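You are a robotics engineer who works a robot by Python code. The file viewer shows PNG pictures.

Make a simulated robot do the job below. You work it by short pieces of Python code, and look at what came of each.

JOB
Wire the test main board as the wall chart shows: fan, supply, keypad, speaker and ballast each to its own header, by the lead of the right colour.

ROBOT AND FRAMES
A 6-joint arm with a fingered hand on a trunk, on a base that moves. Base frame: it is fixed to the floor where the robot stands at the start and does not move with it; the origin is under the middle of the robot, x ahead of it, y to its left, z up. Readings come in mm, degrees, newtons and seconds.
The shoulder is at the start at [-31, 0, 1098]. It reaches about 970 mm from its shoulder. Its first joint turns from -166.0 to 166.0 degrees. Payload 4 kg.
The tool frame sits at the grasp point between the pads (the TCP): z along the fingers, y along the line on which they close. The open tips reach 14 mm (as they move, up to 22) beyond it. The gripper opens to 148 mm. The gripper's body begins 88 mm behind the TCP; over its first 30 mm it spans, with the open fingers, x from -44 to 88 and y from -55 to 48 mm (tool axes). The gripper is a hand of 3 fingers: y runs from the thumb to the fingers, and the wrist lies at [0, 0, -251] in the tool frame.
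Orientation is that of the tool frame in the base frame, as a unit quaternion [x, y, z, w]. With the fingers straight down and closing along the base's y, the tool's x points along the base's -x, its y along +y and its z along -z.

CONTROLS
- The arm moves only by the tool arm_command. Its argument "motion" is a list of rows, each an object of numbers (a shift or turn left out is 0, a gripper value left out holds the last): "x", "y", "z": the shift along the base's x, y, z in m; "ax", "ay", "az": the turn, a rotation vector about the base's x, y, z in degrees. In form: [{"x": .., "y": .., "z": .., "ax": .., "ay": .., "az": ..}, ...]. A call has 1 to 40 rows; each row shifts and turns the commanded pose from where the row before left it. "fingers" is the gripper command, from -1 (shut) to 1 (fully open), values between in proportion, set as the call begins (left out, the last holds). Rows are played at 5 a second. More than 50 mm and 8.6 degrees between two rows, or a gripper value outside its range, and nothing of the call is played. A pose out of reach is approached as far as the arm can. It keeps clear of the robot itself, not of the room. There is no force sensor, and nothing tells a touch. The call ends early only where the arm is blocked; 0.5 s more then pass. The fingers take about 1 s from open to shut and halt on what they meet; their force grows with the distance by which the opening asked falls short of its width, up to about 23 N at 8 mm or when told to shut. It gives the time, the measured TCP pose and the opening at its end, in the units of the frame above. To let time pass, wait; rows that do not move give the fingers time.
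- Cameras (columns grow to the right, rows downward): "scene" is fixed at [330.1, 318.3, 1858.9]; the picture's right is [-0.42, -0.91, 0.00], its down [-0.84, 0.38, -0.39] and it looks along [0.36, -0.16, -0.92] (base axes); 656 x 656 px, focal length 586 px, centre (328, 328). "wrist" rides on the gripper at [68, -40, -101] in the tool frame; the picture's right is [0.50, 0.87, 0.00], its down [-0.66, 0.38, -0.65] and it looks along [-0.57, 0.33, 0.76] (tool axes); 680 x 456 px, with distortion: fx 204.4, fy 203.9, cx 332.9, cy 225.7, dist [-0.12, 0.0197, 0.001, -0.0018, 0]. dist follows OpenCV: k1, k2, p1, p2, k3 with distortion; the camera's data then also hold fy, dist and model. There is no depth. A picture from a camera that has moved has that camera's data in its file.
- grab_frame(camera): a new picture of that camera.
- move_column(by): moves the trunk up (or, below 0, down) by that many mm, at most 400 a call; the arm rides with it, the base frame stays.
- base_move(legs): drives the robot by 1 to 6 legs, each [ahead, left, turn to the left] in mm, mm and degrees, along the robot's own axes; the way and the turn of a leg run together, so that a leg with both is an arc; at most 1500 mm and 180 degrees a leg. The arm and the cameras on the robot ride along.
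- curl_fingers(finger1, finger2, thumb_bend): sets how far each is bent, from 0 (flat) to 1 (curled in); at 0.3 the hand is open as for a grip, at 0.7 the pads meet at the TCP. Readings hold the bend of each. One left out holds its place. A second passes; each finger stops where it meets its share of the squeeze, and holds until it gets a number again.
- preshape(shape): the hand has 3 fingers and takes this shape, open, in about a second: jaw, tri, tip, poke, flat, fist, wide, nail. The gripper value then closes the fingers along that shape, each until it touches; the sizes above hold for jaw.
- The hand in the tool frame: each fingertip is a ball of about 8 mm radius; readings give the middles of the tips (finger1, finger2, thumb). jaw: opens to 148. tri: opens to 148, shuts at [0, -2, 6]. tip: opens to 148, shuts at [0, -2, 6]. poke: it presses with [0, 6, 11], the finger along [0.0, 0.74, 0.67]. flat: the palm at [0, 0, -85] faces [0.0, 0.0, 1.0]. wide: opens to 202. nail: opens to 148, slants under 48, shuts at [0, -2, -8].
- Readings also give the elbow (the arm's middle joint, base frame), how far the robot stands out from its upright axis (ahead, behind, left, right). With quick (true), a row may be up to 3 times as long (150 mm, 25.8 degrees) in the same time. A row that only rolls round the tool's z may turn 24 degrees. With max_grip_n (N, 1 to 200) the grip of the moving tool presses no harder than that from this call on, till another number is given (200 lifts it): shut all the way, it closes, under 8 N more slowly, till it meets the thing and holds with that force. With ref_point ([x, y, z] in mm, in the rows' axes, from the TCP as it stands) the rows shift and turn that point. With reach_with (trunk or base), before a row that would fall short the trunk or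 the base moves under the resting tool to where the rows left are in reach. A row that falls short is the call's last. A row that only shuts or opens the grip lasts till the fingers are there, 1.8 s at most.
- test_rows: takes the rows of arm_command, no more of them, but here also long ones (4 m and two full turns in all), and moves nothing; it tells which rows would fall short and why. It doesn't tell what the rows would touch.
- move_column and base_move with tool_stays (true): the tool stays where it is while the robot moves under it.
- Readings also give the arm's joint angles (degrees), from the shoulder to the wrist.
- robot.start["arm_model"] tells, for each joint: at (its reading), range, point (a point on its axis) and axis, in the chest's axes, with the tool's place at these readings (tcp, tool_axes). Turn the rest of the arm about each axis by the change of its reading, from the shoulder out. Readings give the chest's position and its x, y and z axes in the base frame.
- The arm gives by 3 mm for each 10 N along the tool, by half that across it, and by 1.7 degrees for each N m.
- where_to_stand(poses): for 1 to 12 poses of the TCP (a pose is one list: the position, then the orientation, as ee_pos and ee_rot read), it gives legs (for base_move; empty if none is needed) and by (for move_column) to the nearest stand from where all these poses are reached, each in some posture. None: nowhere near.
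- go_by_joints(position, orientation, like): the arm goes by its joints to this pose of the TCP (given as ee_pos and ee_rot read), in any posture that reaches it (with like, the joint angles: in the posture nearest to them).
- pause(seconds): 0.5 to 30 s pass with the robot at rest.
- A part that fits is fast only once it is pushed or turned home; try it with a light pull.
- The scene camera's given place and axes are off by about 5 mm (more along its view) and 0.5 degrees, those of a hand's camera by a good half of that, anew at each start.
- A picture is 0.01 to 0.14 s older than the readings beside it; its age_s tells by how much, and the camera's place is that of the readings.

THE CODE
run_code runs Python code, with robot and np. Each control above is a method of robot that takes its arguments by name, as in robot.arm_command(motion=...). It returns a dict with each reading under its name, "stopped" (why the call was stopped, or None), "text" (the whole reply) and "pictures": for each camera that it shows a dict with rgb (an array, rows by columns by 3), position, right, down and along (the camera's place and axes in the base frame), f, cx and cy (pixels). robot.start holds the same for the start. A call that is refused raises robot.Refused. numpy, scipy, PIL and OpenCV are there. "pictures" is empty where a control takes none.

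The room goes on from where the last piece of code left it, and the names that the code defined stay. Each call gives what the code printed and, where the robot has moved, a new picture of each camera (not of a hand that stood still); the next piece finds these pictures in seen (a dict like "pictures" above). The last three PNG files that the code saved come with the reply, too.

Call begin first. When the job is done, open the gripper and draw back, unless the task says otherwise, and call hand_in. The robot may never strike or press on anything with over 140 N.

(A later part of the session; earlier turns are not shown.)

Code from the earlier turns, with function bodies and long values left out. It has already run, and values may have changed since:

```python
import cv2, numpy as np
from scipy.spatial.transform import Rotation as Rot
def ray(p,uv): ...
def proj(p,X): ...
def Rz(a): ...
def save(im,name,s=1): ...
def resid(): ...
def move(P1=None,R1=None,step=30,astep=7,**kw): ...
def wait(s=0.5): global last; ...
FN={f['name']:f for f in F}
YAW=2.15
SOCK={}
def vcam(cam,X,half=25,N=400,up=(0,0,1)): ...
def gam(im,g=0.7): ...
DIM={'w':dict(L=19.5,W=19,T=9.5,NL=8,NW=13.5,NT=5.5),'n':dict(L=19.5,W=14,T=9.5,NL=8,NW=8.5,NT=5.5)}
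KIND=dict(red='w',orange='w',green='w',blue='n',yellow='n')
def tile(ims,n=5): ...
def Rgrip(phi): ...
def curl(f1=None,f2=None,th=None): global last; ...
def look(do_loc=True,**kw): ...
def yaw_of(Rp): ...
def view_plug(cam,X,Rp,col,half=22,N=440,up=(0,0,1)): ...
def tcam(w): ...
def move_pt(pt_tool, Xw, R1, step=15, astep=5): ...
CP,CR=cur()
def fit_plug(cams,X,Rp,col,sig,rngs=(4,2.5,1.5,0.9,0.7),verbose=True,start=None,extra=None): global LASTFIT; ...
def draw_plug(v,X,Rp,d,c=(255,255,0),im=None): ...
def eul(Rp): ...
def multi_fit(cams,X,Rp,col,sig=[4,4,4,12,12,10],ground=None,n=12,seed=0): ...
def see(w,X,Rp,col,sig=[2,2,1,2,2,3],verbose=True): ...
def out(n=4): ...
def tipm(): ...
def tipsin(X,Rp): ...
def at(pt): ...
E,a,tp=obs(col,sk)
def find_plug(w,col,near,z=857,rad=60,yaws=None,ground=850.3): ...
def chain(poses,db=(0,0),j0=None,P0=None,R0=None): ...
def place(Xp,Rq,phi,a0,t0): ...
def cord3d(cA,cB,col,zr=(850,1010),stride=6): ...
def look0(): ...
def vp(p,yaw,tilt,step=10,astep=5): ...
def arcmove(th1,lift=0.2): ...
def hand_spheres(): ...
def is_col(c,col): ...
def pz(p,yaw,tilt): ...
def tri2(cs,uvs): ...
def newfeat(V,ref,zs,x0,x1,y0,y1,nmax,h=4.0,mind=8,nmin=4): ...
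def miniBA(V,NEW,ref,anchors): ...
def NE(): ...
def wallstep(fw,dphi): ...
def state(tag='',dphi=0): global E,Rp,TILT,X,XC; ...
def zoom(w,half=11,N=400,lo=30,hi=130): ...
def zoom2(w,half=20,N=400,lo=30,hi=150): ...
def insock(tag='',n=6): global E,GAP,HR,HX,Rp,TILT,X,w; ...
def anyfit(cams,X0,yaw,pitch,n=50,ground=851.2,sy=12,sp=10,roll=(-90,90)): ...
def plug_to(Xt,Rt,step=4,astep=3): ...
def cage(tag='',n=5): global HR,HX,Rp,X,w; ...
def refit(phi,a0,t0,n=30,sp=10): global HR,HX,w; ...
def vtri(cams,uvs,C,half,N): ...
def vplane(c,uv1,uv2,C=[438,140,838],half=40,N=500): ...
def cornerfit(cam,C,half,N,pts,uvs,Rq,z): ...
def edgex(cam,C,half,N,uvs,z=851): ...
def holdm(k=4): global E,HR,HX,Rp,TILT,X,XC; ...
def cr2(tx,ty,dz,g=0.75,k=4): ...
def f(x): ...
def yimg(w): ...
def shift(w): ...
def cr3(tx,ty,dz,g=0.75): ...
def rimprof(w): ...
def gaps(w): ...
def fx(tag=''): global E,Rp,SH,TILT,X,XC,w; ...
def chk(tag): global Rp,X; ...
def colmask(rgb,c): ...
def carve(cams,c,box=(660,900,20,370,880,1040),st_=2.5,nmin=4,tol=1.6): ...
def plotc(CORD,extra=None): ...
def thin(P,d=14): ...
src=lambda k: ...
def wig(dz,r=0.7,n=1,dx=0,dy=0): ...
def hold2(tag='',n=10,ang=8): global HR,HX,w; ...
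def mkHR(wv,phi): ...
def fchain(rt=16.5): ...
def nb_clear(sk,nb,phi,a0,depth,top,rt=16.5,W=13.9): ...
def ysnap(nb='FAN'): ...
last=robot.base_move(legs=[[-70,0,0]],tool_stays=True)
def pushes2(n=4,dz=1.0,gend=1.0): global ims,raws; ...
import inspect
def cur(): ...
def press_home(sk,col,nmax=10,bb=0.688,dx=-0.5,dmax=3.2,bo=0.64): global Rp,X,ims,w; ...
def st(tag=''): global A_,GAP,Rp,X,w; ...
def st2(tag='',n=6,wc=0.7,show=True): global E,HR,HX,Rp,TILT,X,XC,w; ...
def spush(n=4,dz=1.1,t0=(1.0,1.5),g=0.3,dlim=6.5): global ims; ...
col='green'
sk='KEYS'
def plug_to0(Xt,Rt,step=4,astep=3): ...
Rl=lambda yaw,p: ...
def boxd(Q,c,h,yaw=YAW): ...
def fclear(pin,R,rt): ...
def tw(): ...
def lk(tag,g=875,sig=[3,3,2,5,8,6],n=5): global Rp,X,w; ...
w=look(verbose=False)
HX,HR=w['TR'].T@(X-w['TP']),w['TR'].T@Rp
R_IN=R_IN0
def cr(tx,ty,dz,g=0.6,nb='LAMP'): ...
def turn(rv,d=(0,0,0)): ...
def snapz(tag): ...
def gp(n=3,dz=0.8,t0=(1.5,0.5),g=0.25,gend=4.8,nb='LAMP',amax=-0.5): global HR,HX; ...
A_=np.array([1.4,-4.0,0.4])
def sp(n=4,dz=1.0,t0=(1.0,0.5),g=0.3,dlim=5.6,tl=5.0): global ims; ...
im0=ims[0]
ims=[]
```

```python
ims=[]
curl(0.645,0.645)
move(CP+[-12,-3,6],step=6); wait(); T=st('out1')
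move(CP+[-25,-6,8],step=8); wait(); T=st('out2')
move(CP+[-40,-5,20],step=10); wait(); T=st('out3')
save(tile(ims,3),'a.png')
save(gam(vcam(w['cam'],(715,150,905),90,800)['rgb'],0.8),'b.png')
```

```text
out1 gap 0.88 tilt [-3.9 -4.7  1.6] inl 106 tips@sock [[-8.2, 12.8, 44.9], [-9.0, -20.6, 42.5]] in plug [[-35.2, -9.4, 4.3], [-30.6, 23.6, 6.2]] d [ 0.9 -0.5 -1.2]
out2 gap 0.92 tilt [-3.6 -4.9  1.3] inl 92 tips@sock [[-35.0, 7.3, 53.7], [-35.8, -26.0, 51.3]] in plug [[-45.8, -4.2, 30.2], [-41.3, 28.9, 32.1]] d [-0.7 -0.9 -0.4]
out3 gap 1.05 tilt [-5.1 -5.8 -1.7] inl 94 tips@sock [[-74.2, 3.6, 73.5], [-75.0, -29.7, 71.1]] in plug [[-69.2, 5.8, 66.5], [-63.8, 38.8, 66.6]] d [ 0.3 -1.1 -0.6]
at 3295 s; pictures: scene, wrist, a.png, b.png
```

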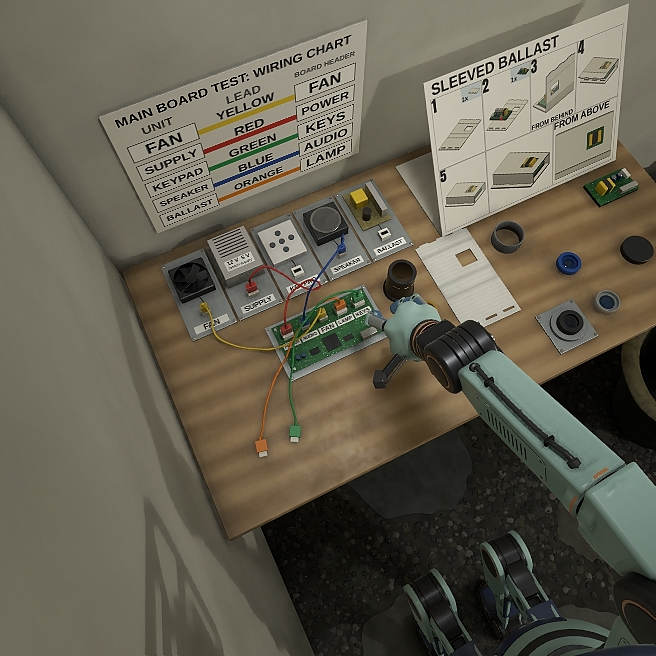

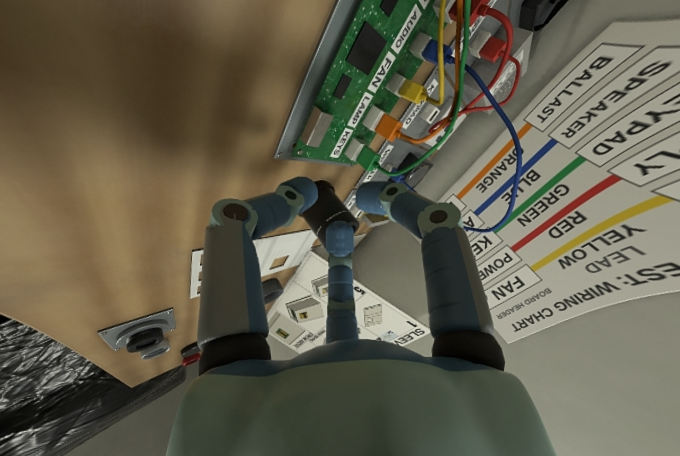

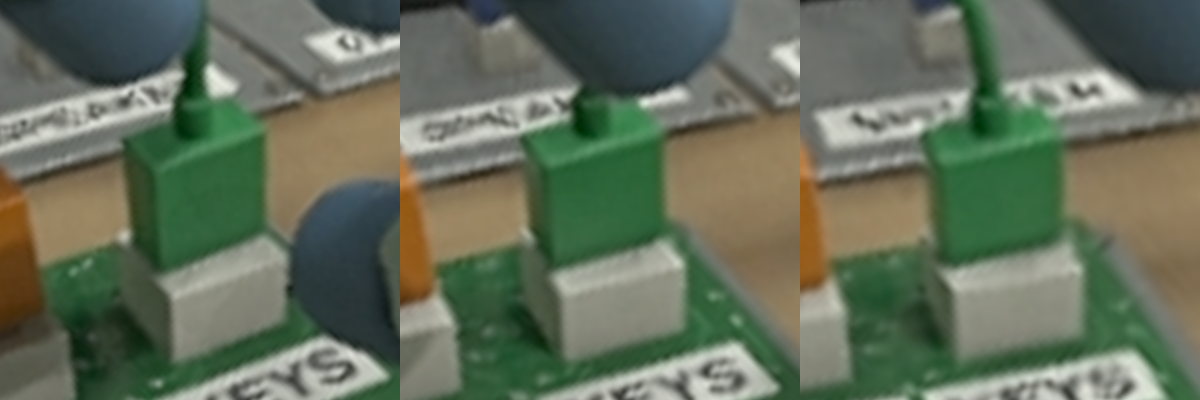

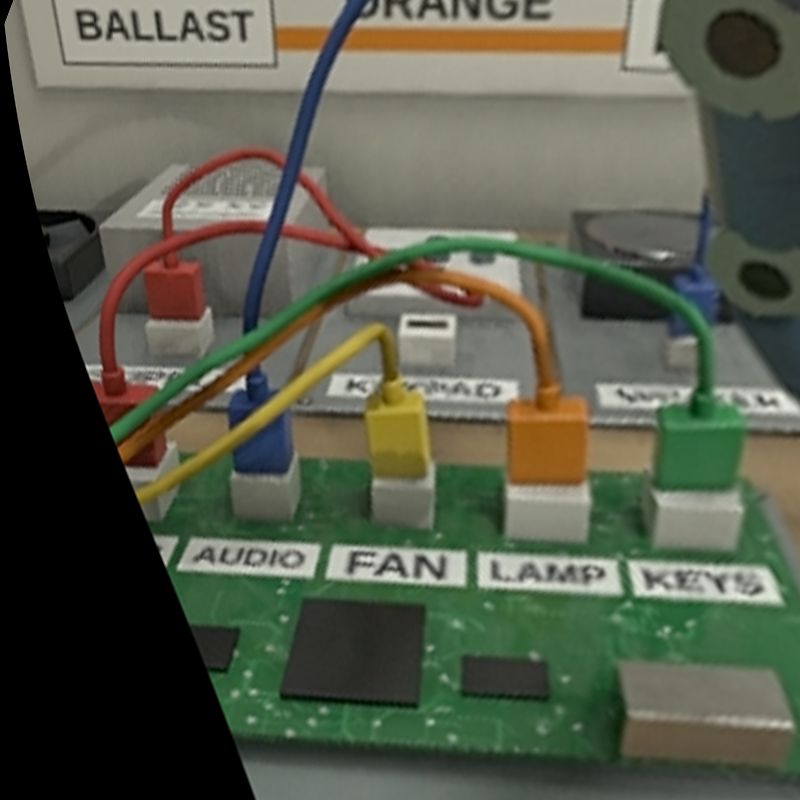

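```python
print([(j['range']) for j in robot.start['arm_model']['joints']] if isinstance(robot.start['arm_model'],dict) and 'joints' in robot.start['arm_model'] else robot.start['arm_model'])
s=robot.grab_frame(camera='scene')['pictures']['scene']
d_=ray(s,np.array([[295,433],[262,447]],float)); o_=np.array(s['position']); print((o_+d_*((860-o_[2])/d_[:,2])[:,None]).round(0))
PP=np.array([0,8.2,5.9])
chain([('a',pz((590,150,975),175,-15)),('b',pz((560,265,910),165,3)),('c',pz((565,268,860),160,6))])
curl(0.62,0.62,0.5)
vp((590,150,975),175,-15,step=20,astep=8); vp((558,262,905),165,3,step=20,astep=8); wait(); w=look()
X,Rp=find_plug(w,col,(548,272),rad=30,yaws=[140,160,180],ground=851)
save(view_plug(w['cam'],X,Rp,col,45,500),'a.png'); print(X,eul(Rp),last['fingertips'],last['joint angles'])
```

```text
{'at': [-29.78, -9.16, 0.0, 106.52, -4.55, 74.96, -59.32], 'range': [[-164.0, 164.0], [-84.0, 118.0], [0.0, 0.0], [2.0, 147.0], [-164.0, 164.0], [-115.0, 115.0], [-172.0, 172.0]], 'point': [[30.0, 0.0, -167.5], [30.0, 0.0, 0.0], [14.5, -8.9, 110.9], [10.9, -10.9, 375.7], [110.3, 46.0, 399.2], [312.6, 161.7, 369.1], [323.4, 161.7, 299.9]], 'axis': [[0.0, 0.0, -1.0], [-0.4966, 0.868, 0.0], [0.0, 0.0, 0.0], [-0.4966, 0.868, 0.0], [0.8608, 0.4925, -0.1283], [-0.5039, 0.8602, -0.0787], [0.1542, -0.0001, -0.988]], 'slides': [False, False, False, False, False, False, False], 'tcp': [351.3, 161.7, 121.4], 'tool_axes': [[-0.988, 0.0002, -0.1542], [0.0002, 1.0, 0.0], [0.1542, -0.0001, -0.988]]}
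[[562. 275. 860.]
 [563. 335. 860.]]
a              [-18.   8.   0.  80. -11.  66.  26.] e0.0 tube 170
b              [-27.  23.   0.  65.  -4.  82.  43.] e0.0 wall 82
c              [-25.  27.   0.  66.  -1.  79.  46.] e0.0 wall 79
no features
multi [559.9 279.4 854.9] [152.9  -0.1   0. ] (73, 102) lowest 850.0
[559.88 279.43 854.87] [152.9  -0.1   0. ] [[18.6, 12.8, 6.5], [-20.6, 11.4, 7.0], [0.1, -45.6, 6.1]] [-26.6, 22.8, 0.0, 66.4, -4.0, 81.3, 42.5]
at 3300 s; pictures: scene, wrist, a.png
```

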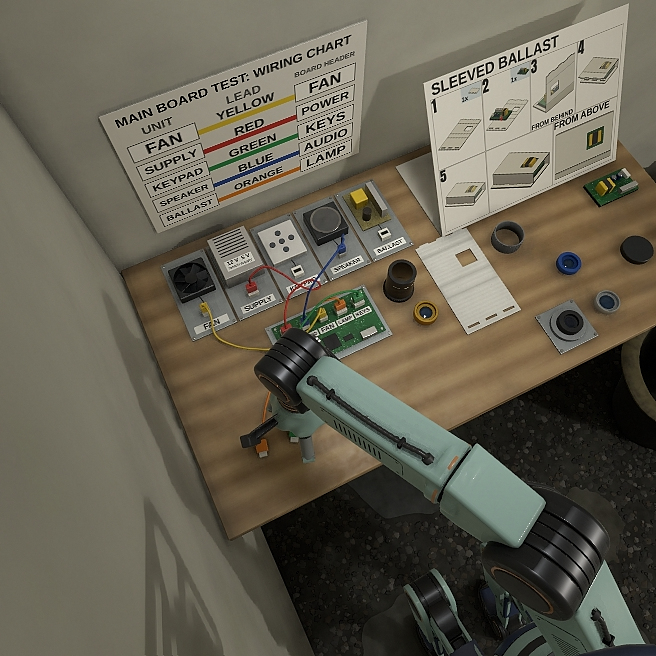

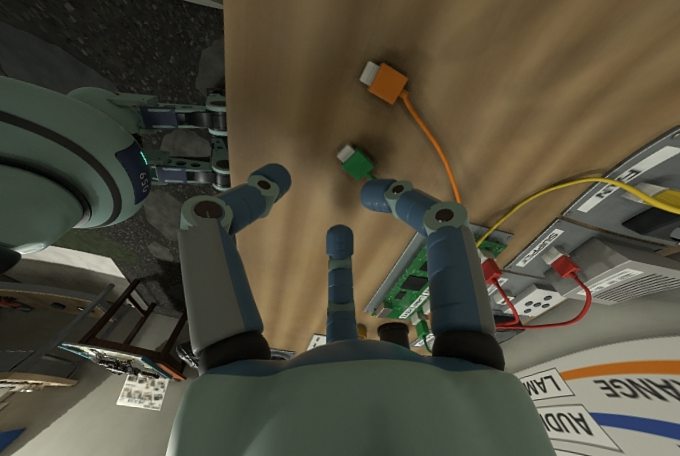

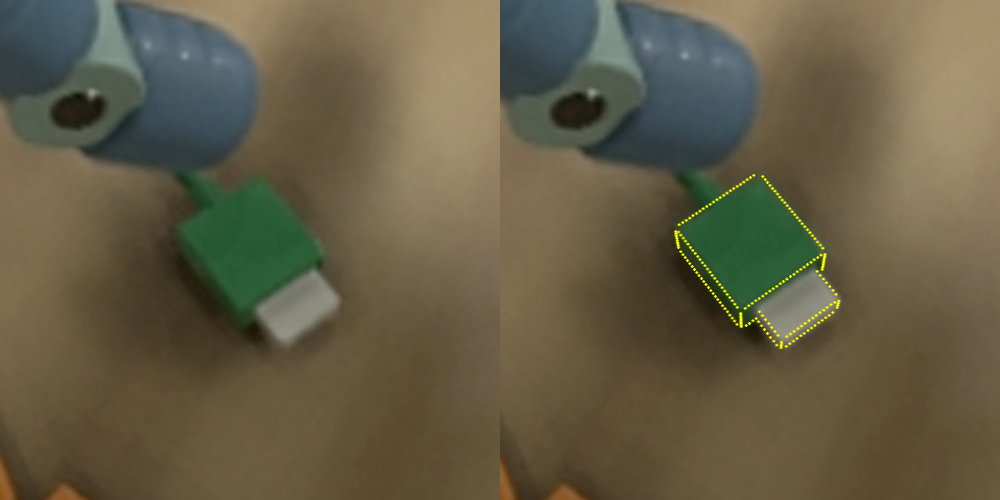

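```python
ims=[]; curl(0.66,0.66,0.5); Rp=Rz(yaw_of(Rp)); X[2]=856.0
def lk0(tag,sig=[2,2,1,2,2,3]):
    global w,X,Rp
    w=look0(); X,Rp=see(w,X,Rp,col,sig=sig,verbose=False); print(tag,X.round(1),eul(Rp),LASTFIT['inl'],tipsin(X,Rp),'tipz',[t_[2] for t_ in tw()],resid()[:3].round(1)); ims.append(view_plug(w['cam'],X-Rp[:,0]*0,Rp,col,36,400))
w=look0()
for h in (22,11):
    R1=Rz(yaw_of(Rp))@Rgrip(6).T@w['TR'].T@CR; pt=tipm(); move_pt(pt,CP+CR@pt+(X+Rz(yaw_of(Rp))@[-20.5,0,h]-at(pt)),R1,step=6,astep=4); wait(); lk0('h%d'%h)
place(X,Rz(yaw_of(Rp)),6,-20.5,6.0); lk0('h6')
save(tile(ims,2),'a.png'); print(last['fingertips'])
```

```text
h22 [558.3 279.1 855.3] [151.9  -0.6  -0.8] 110 [[-21.8, -15.3, 23.2], [-21.2, 11.9, 22.7]] tipz [878.4, 877.6, 884.4] [-0.3 -2.3 -0.5]
h11 [557.8 279.2 855.1] [152.1  -1.1  -0.9] 110 [[-21.3, -13.8, 11.7], [-20.1, 13.4, 11.3]] tipz [866.7, 865.9, 872.7] [ 0.1 -1.9 -0.2]
h6 [556.7 278.5 855.1] [152.1  -1.5  -0.6] 109 [[-21.5, -14.8, 6.8], [-20.5, 12.4, 6.3]] tipz [861.5, 860.7, 867.5] [ 0.8 -0.7 -0.9]
[[13.0, 8.1, 6.5], [-14.2, 7.1, 7.4], [0.1, -45.6, 6.1]]
at 3306 s; pictures: scene, wrist, a.png
```

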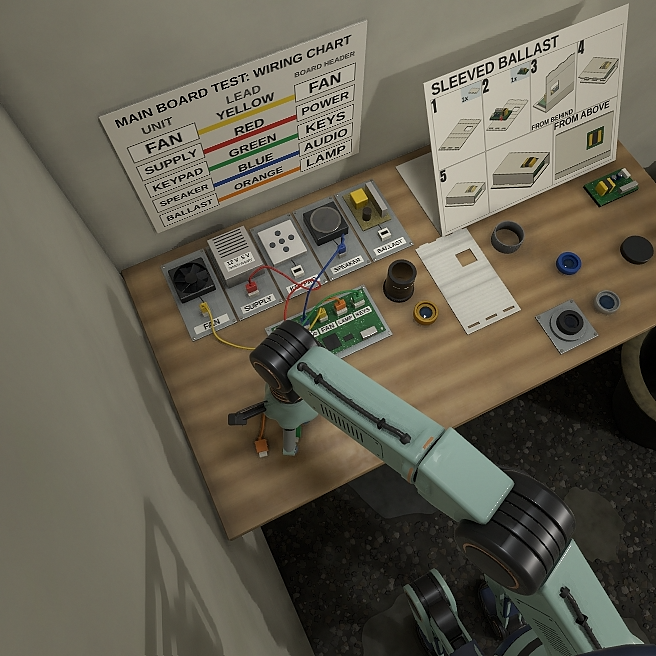

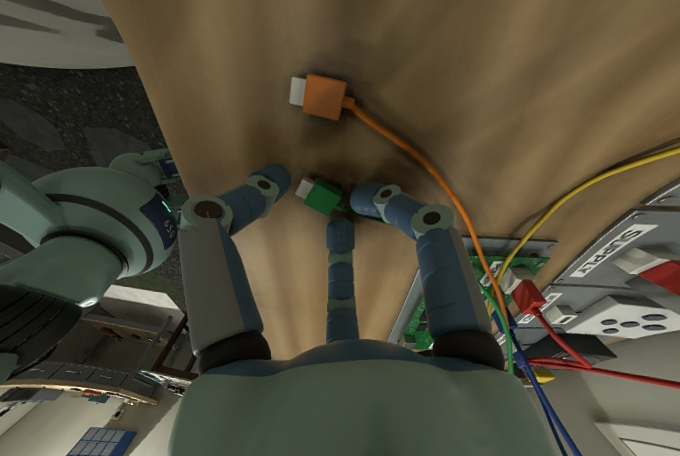

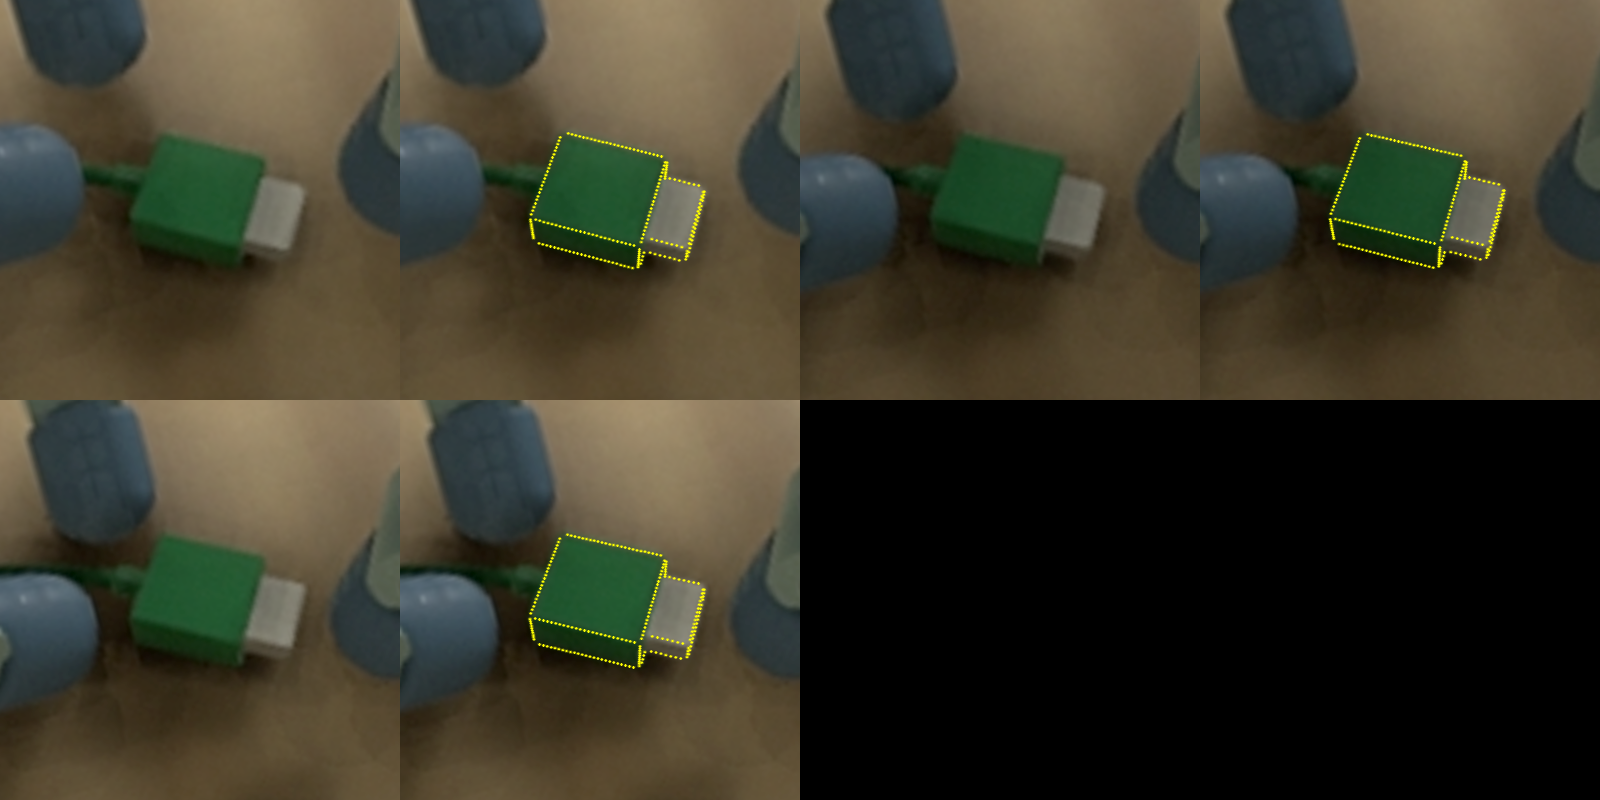

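```python
ims=[]
curl(0.675,0.675,0.5); lk0('pre')
for i in range(3):
    tp=np.array(tipsin(X,Rp)).mean(0); e_=np.array([-19.3,0,4.1])-tp
    if abs(e_[2])<0.4 and abs(e_[1])<0.7 and abs(e_[0])<1: break
    d_=Rz(yaw_of(Rp))@e_; d_[2]=max(d_[2],-1.3); move(CP+d_*[0.8,0.8,1]); wait(); lk0('adj'); print('    ',last['fingertips'][:2])
save(tile(ims[-2:],2),'a.png')
```

```text
pre [556.6 278.4 855. ] [151.9  -1.6  -0.7] 108 [[-20.2, -14.0, 6.9], [-21.0, 10.3, 7.8]] tipz [861.5, 862.0, 867.5] [ 0.8 -0.7 -1. ]
adj [556.7 278.8 855.3] [151.8  -1.8  -0.7] 111 [[-19.3, -12.1, 5.3], [-20.2, 12.1, 6.2]] tipz [860.2, 860.7, 866.2] [ 1.6 -1.3 -0.9]
     [[12.0, 6.8, 6.7], [-12.3, 7.5, 6.1]]
adj [557.3 278.9 854.4] [152.7  -1.2  -1.2] 111 [[-18.6, -11.5, 4.6], [-19.2, 12.8, 5.7]] tipz [858.9, 859.4, 864.9] [ 1.  -0.8  0.5]
     [[12.0, 6.8, 6.7], [-12.3, 7.5, 6.1]]
adj [557.8 279.  854.7] [152.4  -0.9  -0.8] 105 [[-18.0, -12.0, 5.3], [-18.9, 12.6, 4.1]] tipz [859.9, 858.4, 863.9] [ 0.5 -1.1 -0.4]
     [[12.2, 6.1, 4.7], [-12.4, 7.2, 6.1]]
at 3310 s; pictures: scene, wrist, a.png
```

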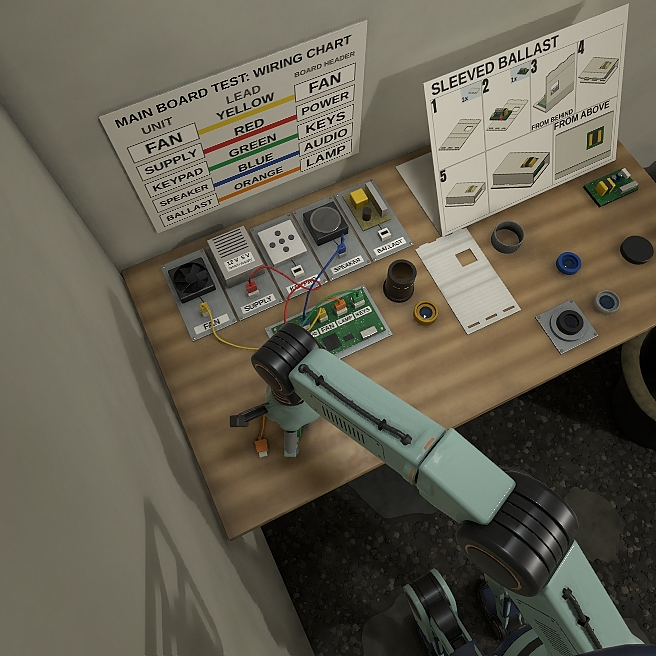

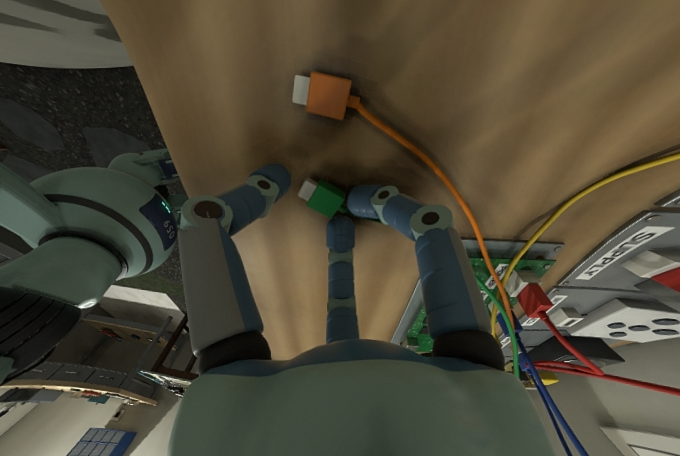

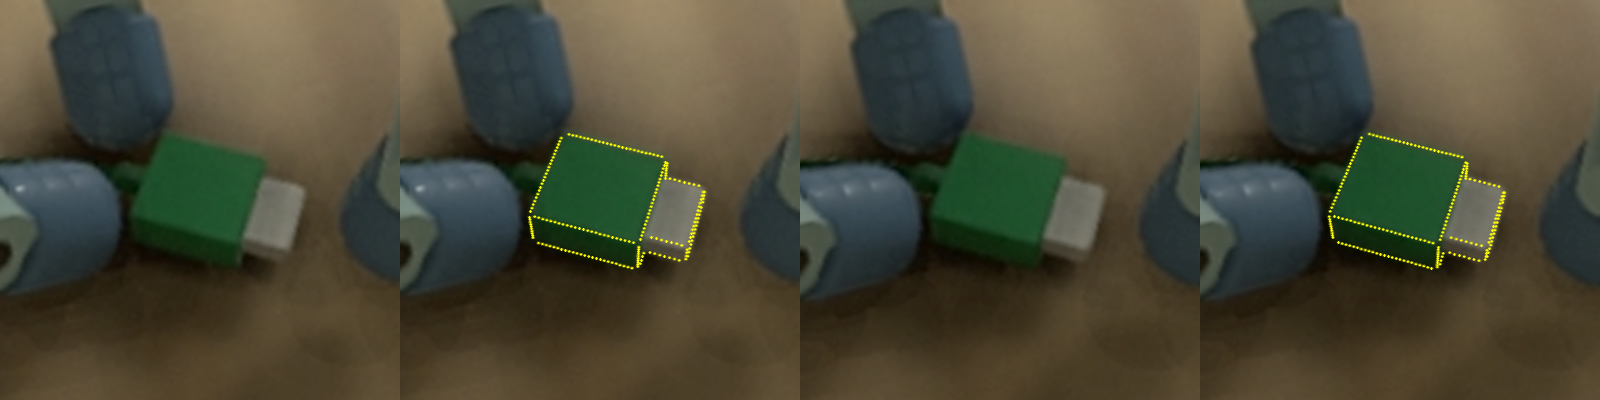

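```python
ims=[]
def tv(half=40,N=400): return gam(vcam(tcam(w),[0,0,20],half,N,(0,0,-1))['rgb'],0.7)
move(CP+Rp@[-0.8,0,0]*[1,1,0]+[0,0,0.3]); wait()
curl(0.706,0.706,0.5); wait(); w=look0(); ims.append(tv()); print(last['fingertips'],last['bend'],resid()[:3].round(1))
for dz in (5,10,15):
    move(CP+[0,0,dz]+Rp@[-0.3*dz,0,0]*[1,1,0],step=2.5); wait(); w=look0(); ims.append(tv()); print(last['fingertips'],resid()[:3].round(1))
save(tile(ims,4),'a.png')
```

```text
[[8.0, 4.2, 6.7], [-7.9, 3.2, 5.8], [0.1, -45.6, 6.1]] [0.69, 0.69, 0.51] [ 1.4 -0.5  1.2]
[[8.0, 4.2, 6.7], [-7.9, 3.2, 5.8], [0.1, -45.6, 6.1]] [ 0.1 -1.7 -0.4]
[[8.0, 4.2, 6.7], [-7.9, 3.2, 5.8], [0.1, -45.6, 6.1]] [ 0.9 -1.1  1.6]
[[8.0, 4.2, 6.7], [-7.9, 3.2, 5.8], [0.1, -45.6, 6.1]] [-0.3 -0.7 -0.9]
at 3317 s; pictures: scene, wrist, a.png
```

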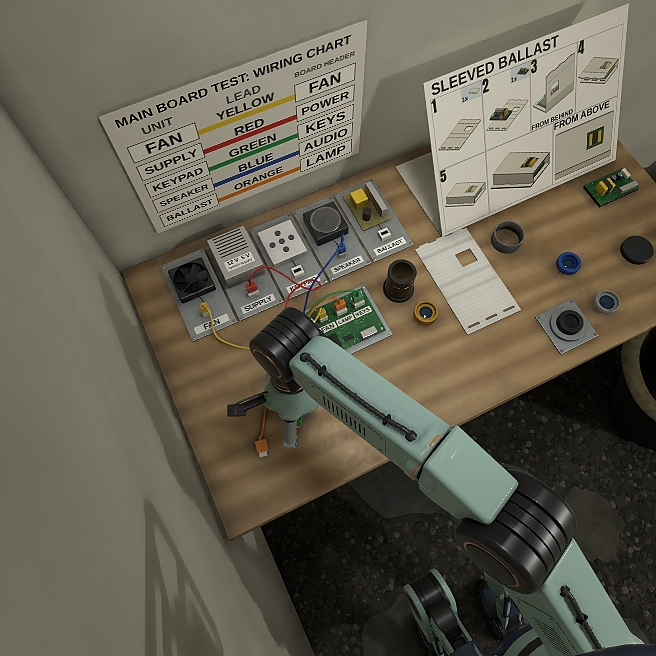

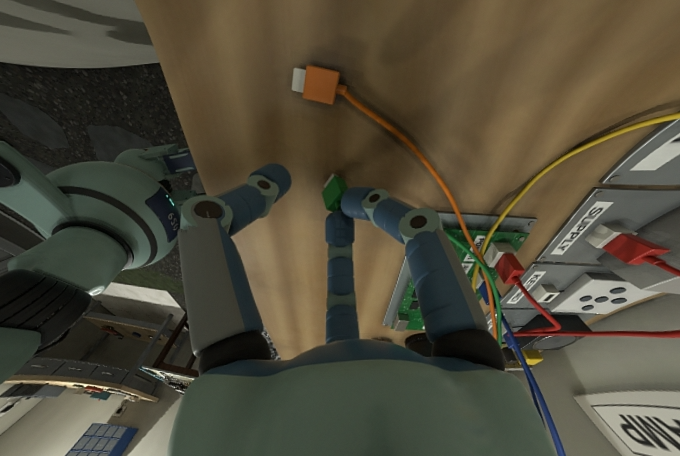

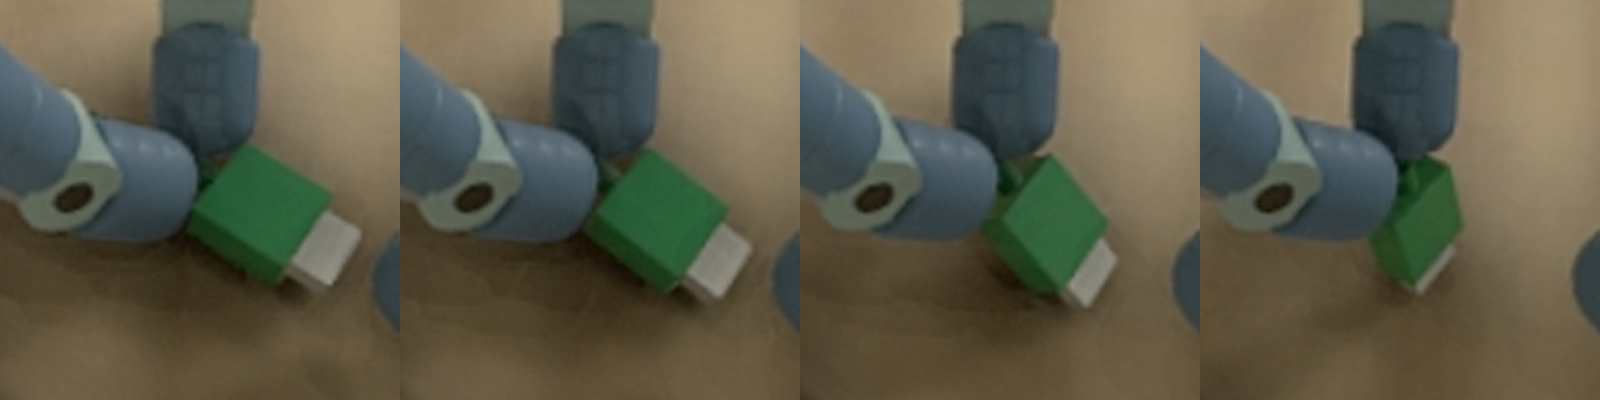

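```python
ims=[];raws=[]
move(CP+[3,-3,18],step=3); wait(1.5)
HG=np.array([0,1.5,10.5])
def hang(tag='',n=8,do_loc=False,ang=6,upd=True):
    # plug hanging from the pinched cord: hinge kept near its last place in the tool frame
    global w,HX,HR,HG,X,Rp,E,TILT,XC
    w=look(verbose=False,skip=('s'+sk,)) if do_loc else look0(); tc=tcam(w); rs=np.random.RandomState(0); best=None; xm=tipm()[0]
    for i in range(n):
        R1=HR@Rot.from_rotvec(rs.randn(3)*ang*(i>0),degrees=True).as_matrix(); X1=HG+R1[:,0]*16.1+rs.randn(3)*0.8*(i>1)
        X2,R2=fit_plug(tc,X1,R1,col,[3,3,3,8,8,8],rngs=(3,2,1.2,0.8,0.7),verbose=False,extra=lambda X,R:[((X-R[:,0]*16.1)[0]-xm)/0.7])
        if best is None or LASTFIT['inl']>best[0]: best=(LASTFIT['inl'],X2,R2,LASTFIT['n'])
    _,HX,HR,_=best; h=HX-HR[:,0]*16.1
    if upd: HG=h
    X,Rp=at(HX),w['TR']@HR; N=X+Rp[:,0]*17.68; E=Rz(-YAW)@(N-SOCK[sk]); TILT=Rot.from_matrix(Rp@R_IN.T).as_rotvec(degrees=True)
    print(tag,'hinge',h.round(1),'a_world',Rp[:,0].round(3),'spin %.1f'%np.degrees(np.arctan2(-HR[1,1],-HR[0,1])),'inl',best[0],best[3],last['fingertips'][:2])
    v=vcam(tc,[0,2,24],26,400,(0,0,-1)); v['rgb']=gam(v['rgb'],0.7); raws.append(v['rgb'].copy()); ims.append(draw_plug(v,HX,HR,DIM[KIND[col]]))
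sk='uKEYPAD'; HR=Rgrip(88); hang('free',n=16,ang=8); wait(1); hang('again'); out(2)
```

```text
free hinge [0.  2.1 9.3] a_world [ 0.05  0.27 -0.96] spin 9.6 inl 18 18 [[8.0, 4.2, 6.7], [-7.9, 3.2, 5.8]]
again hinge [-0.1  1.4  8.7] a_world [ 0.07  0.27 -0.96] spin 11.4 inl 20 20 [[8.0, 4.2, 6.7], [-7.9, 3.2, 5.8]]
at 3322 s; pictures: scene, wrist, a.png
```

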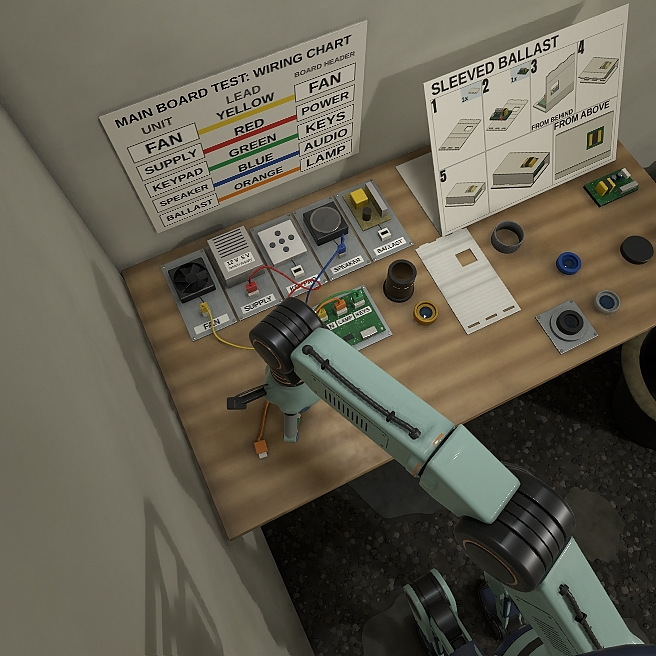

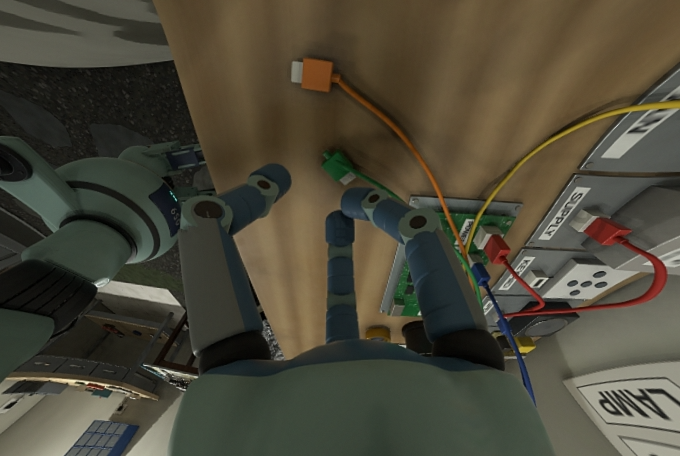

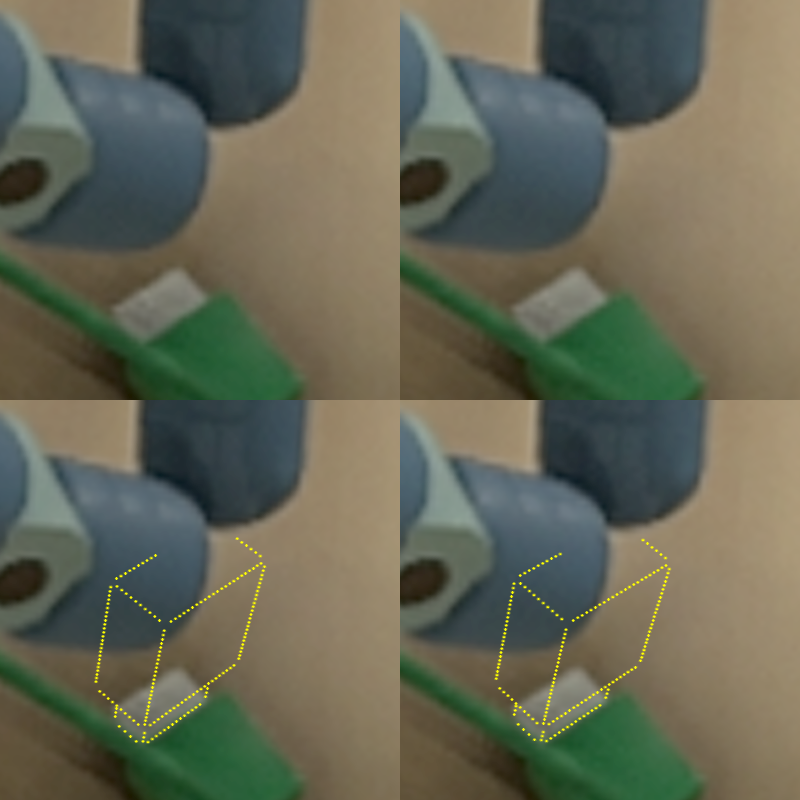

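```python
curl(0.62,0.62,0.5); wA=look0()
vp((575,255,900),150,-12,step=10); wait(); wB=look0()
vp((560,240,895),190,0,step=10,astep=6); wait(); wC=look0(); w=wC
X,Rp=find_plug(wB,col,(572,272),rad=30,yaws=[300,320,340,360],ground=850.3)
cams=[c_['cam'] for c_ in (wA,wB,wC)]
X,Rp=multi_fit(cams,X,Rp,col,sig=[3,3,2,8,8,8],n=6)
save(np.vstack([view_plug(c_,X,Rp,col,40,400) for c_ in cams]),'a.png'); print([np.round(c_['position']) for c_ in cams])
```

```text
multi [573.  275.3 854.4] [-46.3   2.4  -0. ] (116, 132) lowest 849.2
multi [573.2 275.1 853.9] [-46.5   2.6  -2. ] (206, 342) lowest 848.3
[array([ 582.,  342., 1022.]), array([544., 352., 996.]), array([ 495.,  298., 1005.])]
at 3327 s; pictures: scene, wrist, a.png
```

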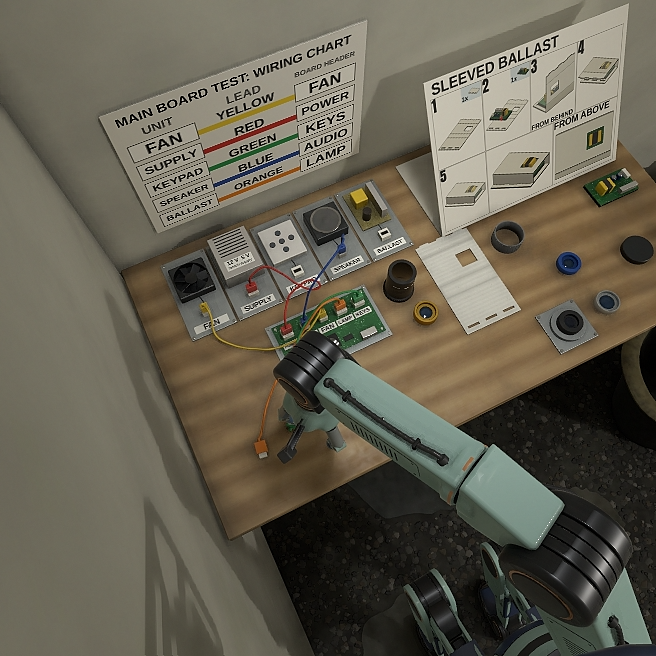

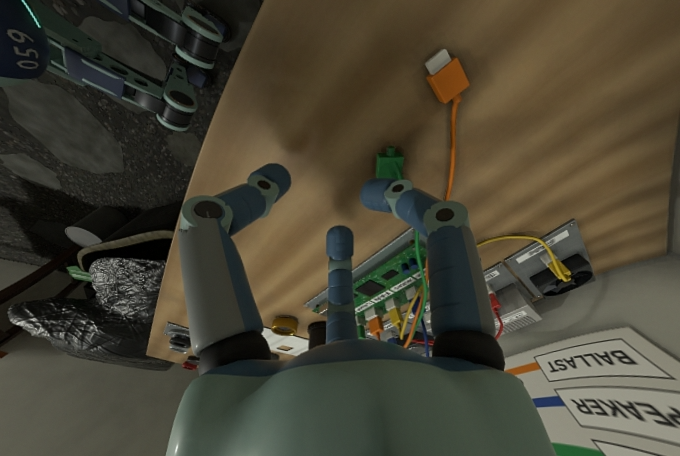

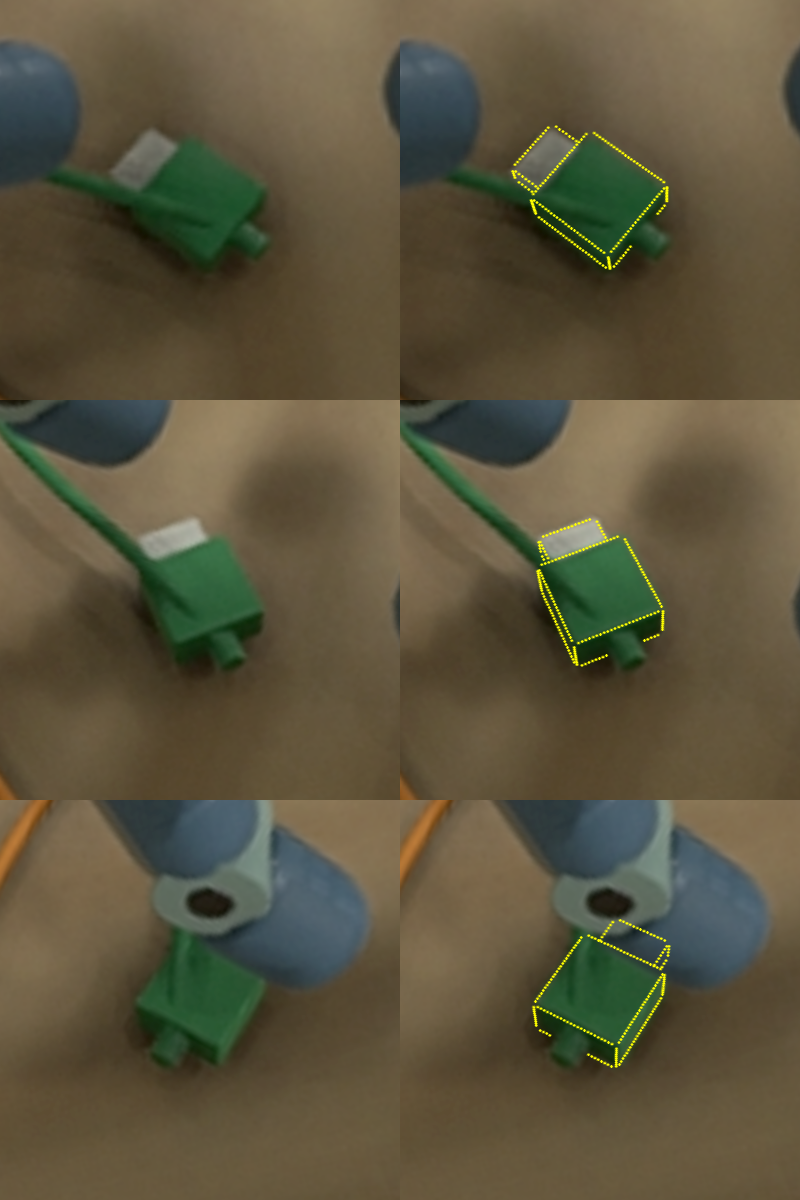

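```python
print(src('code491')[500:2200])
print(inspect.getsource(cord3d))
XG,RG=X.copy(),Rp.copy()
vp((590,215,915),200,10,step=10,astep=6); wait(); wD=look0()
vp((560,290,915),140,-20,step=10,astep=6); wait(); wE=look0(); w=wE
cams=[c_['cam'] for c_ in (wA,wB,wC,wD,wE)]
save(tile([gam(vcam(c_,(610,255,868),75,450)['rgb'],0.7) for c_ in cams],3),'a.png'); print([np.round(c_['position']) for c_ in cams])
```

```text
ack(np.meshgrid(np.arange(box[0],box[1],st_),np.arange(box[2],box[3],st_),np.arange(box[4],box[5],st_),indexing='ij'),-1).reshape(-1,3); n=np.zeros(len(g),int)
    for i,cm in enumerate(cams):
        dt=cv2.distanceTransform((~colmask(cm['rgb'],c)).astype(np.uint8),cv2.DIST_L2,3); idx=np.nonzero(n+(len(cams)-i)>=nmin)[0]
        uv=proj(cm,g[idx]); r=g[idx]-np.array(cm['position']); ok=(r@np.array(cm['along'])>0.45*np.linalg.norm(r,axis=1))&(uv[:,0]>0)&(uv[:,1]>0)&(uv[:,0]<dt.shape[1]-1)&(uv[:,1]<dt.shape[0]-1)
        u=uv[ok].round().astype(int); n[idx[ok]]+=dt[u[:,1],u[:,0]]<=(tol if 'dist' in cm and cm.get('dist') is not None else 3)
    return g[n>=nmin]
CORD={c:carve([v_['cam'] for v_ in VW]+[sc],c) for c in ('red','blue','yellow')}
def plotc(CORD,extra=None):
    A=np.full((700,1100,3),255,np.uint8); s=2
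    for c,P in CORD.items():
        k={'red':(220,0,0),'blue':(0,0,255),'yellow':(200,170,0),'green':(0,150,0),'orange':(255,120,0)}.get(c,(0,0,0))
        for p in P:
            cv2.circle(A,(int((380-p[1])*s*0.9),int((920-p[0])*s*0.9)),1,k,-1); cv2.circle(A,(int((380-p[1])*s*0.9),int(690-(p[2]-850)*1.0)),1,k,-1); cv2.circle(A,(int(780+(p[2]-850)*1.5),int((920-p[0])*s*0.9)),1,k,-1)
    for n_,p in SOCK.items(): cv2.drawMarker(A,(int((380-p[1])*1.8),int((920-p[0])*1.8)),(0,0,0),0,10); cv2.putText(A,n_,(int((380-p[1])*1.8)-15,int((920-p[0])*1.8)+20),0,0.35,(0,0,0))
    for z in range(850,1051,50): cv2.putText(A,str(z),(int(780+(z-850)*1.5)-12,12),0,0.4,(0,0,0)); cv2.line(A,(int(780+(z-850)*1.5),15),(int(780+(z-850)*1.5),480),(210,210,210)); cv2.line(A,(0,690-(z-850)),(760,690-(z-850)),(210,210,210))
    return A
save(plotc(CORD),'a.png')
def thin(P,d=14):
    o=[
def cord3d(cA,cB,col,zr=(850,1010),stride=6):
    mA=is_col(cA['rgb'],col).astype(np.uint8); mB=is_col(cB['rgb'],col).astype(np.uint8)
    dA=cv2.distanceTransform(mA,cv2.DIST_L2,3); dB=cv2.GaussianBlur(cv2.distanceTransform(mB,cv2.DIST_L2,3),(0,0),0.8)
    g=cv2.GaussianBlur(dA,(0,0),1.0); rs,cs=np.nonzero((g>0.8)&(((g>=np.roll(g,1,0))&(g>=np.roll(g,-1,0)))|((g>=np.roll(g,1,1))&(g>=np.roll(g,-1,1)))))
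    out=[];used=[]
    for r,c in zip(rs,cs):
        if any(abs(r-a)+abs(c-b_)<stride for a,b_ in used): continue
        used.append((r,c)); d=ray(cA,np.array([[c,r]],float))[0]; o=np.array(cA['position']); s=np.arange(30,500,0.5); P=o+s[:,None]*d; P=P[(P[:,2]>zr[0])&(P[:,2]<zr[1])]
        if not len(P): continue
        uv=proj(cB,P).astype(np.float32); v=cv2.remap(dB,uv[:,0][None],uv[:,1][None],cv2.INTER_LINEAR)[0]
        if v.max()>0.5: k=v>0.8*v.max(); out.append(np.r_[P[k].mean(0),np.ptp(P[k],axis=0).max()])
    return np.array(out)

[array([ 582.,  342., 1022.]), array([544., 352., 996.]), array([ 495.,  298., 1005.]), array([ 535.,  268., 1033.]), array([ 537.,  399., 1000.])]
at 3332 s; pictures: scene, wrist, a.png
```

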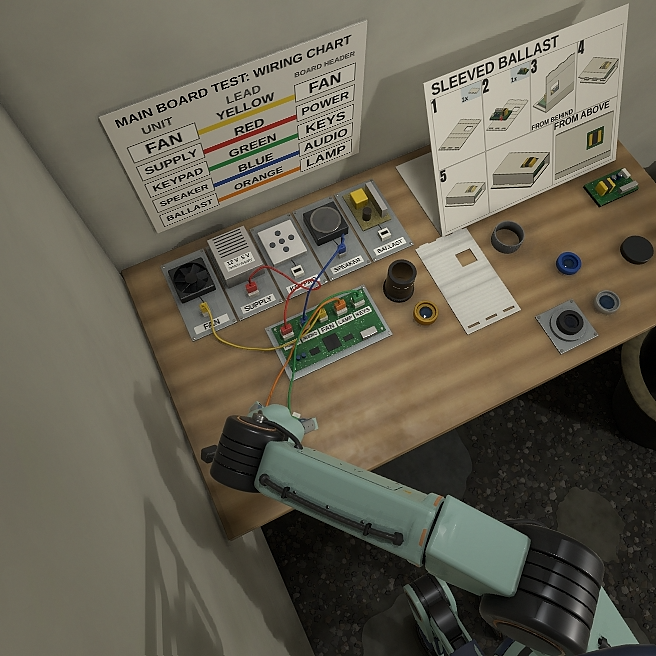

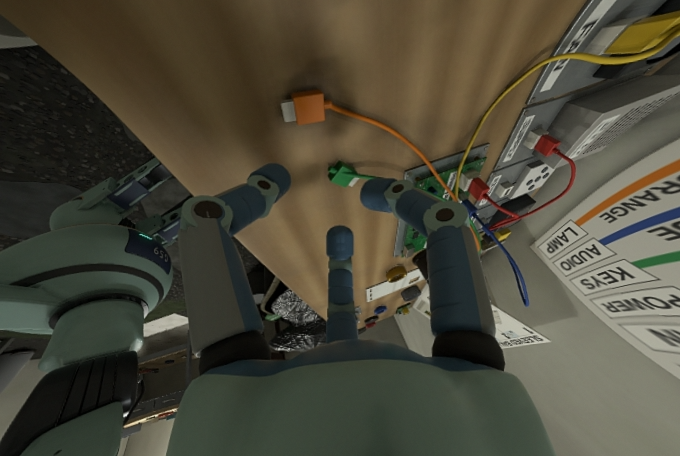

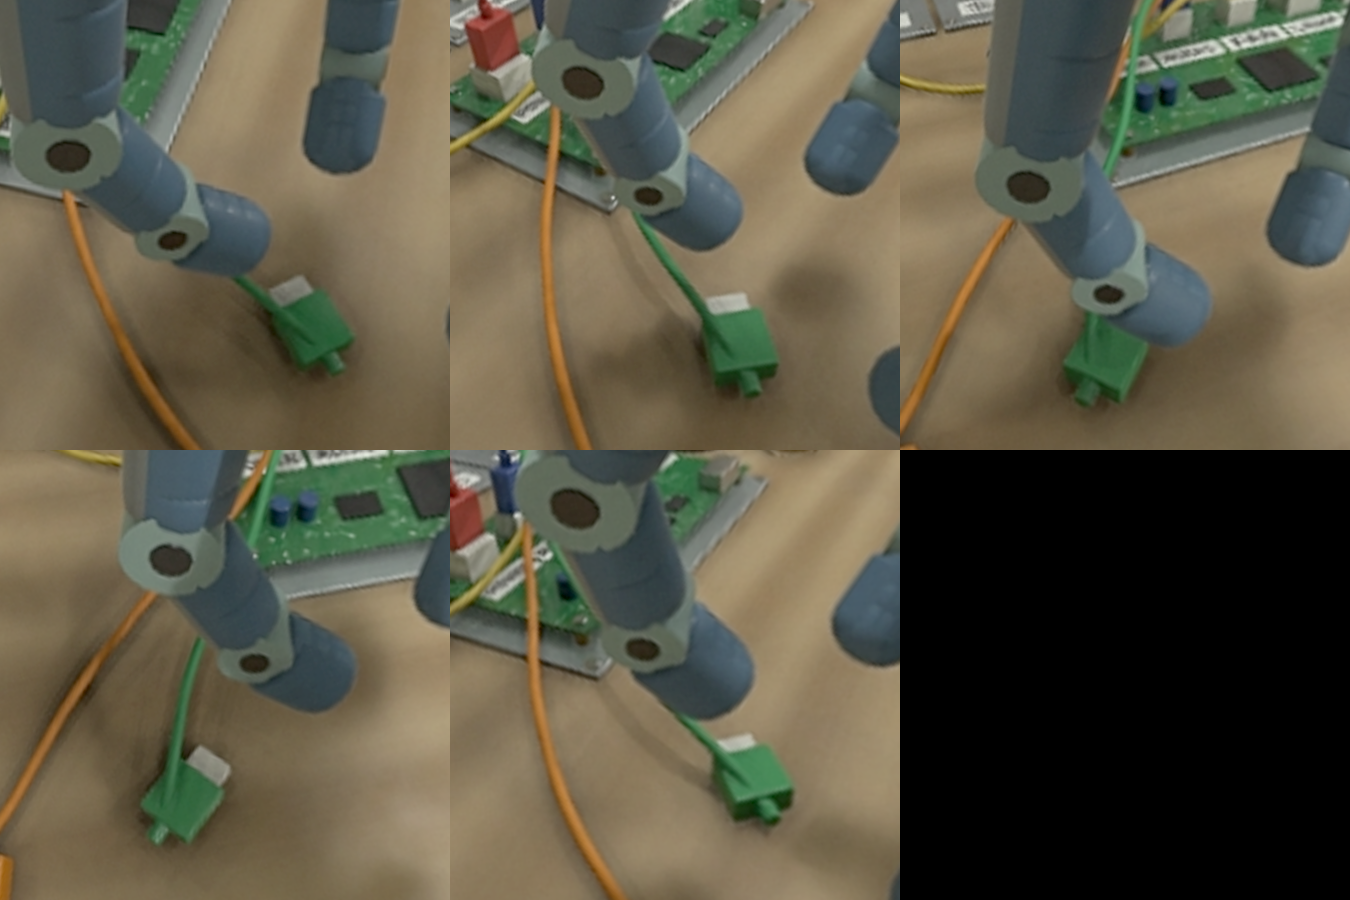

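```python
def curve3d(cA,pA,cB,pB,C,half,N,zr=(848,930)):
    vA=vcam(cA,C,half,N); vB=vcam(cB,C,half,N); pB=np.array(pB,float); cv_=np.concatenate([np.linspace(pB[i],pB[i+1],40) for i in range(len(pB)-1)]); o_=np.array(cA['position']); out_=[]
    for uv in pA:
        d_=ray(vA,np.array([uv],float))[0]; z_=np.arange(zr[0],zr[1],0.25); P_=o_+np.outer((z_-o_[2])/d_[2],d_); e_=np.linalg.norm(proj(vB,P_)[:,None]-cv_[None],axis=2).min(1); i=e_.argmin(); out_.append(P_[i]); print(uv,P_[i].round(1),e_[i].round(1))
    return np.array(out_)
CV=curve3d(cams[1],[(268,335),(255,312),(230,279),(207,247),(190,221)],cams[3],[(168,355),(174,320),(178,285),(186,235),(201,188),(250,100)],(610,255,868),75,450)
print(XG-RG[:,0]*16.1)
```

```text
(268, 335) [578.8 277.8 858.8] 0.3
(255, 312) [585.1 275.4 862.8] 0.2
(230, 279) [596.5 271.9 866.8] 0.6
(207, 247) [607.8 268.1 870.8] 0.6
(190, 221) [618.2 262.9 871.8] 0.2
[562.09 286.82 854.63]
at 3332 s; pictures: none, as the robot has not moved
```

```python
ims=[]
curl(0.655,0.655,0.0); PP=np.array([0,4.6,6.3])
vp((603,269.7,900),161,0,step=12,astep=6); vp((603,269.7,880),161,0,step=6); wait(); w=look0(); ims.append(tv(45))
vp((603,269.7,868.6),161,0,step=4); wait(); w=look0(); ims.append(tv(45))
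curl(0.706,0.706); w=look0(); ims.append(tv(45)); print(last['fingertips'])
move(CP+[4,-6,40],step=8); w=look0(); ims.append(tv(60))
move(CP+[14,-22,2],step=8); w=look0(); ims.append(tv(60))
move(CP+[14,-28,-30],step=8); move(CP+[3,-8,-6],step=6); wait(); w=look0(); ims.append(tv(60)); print(last['fingertips'])
save(tile(ims,3),'a.png')
```

```text
[[8.8, 4.5, 6.8], [-7.4, 3.7, 7.5], [-0.2, -117.8, -18.6]]
off by [ 1.1 -3.5  1.8  0.1 -0.1  0. ]
[[8.6, 4.0, 6.4], [-7.4, 3.7, 7.5], [-0.5, -117.6, -19.5]]
at 3345 s; pictures: scene, wrist, a.png
```

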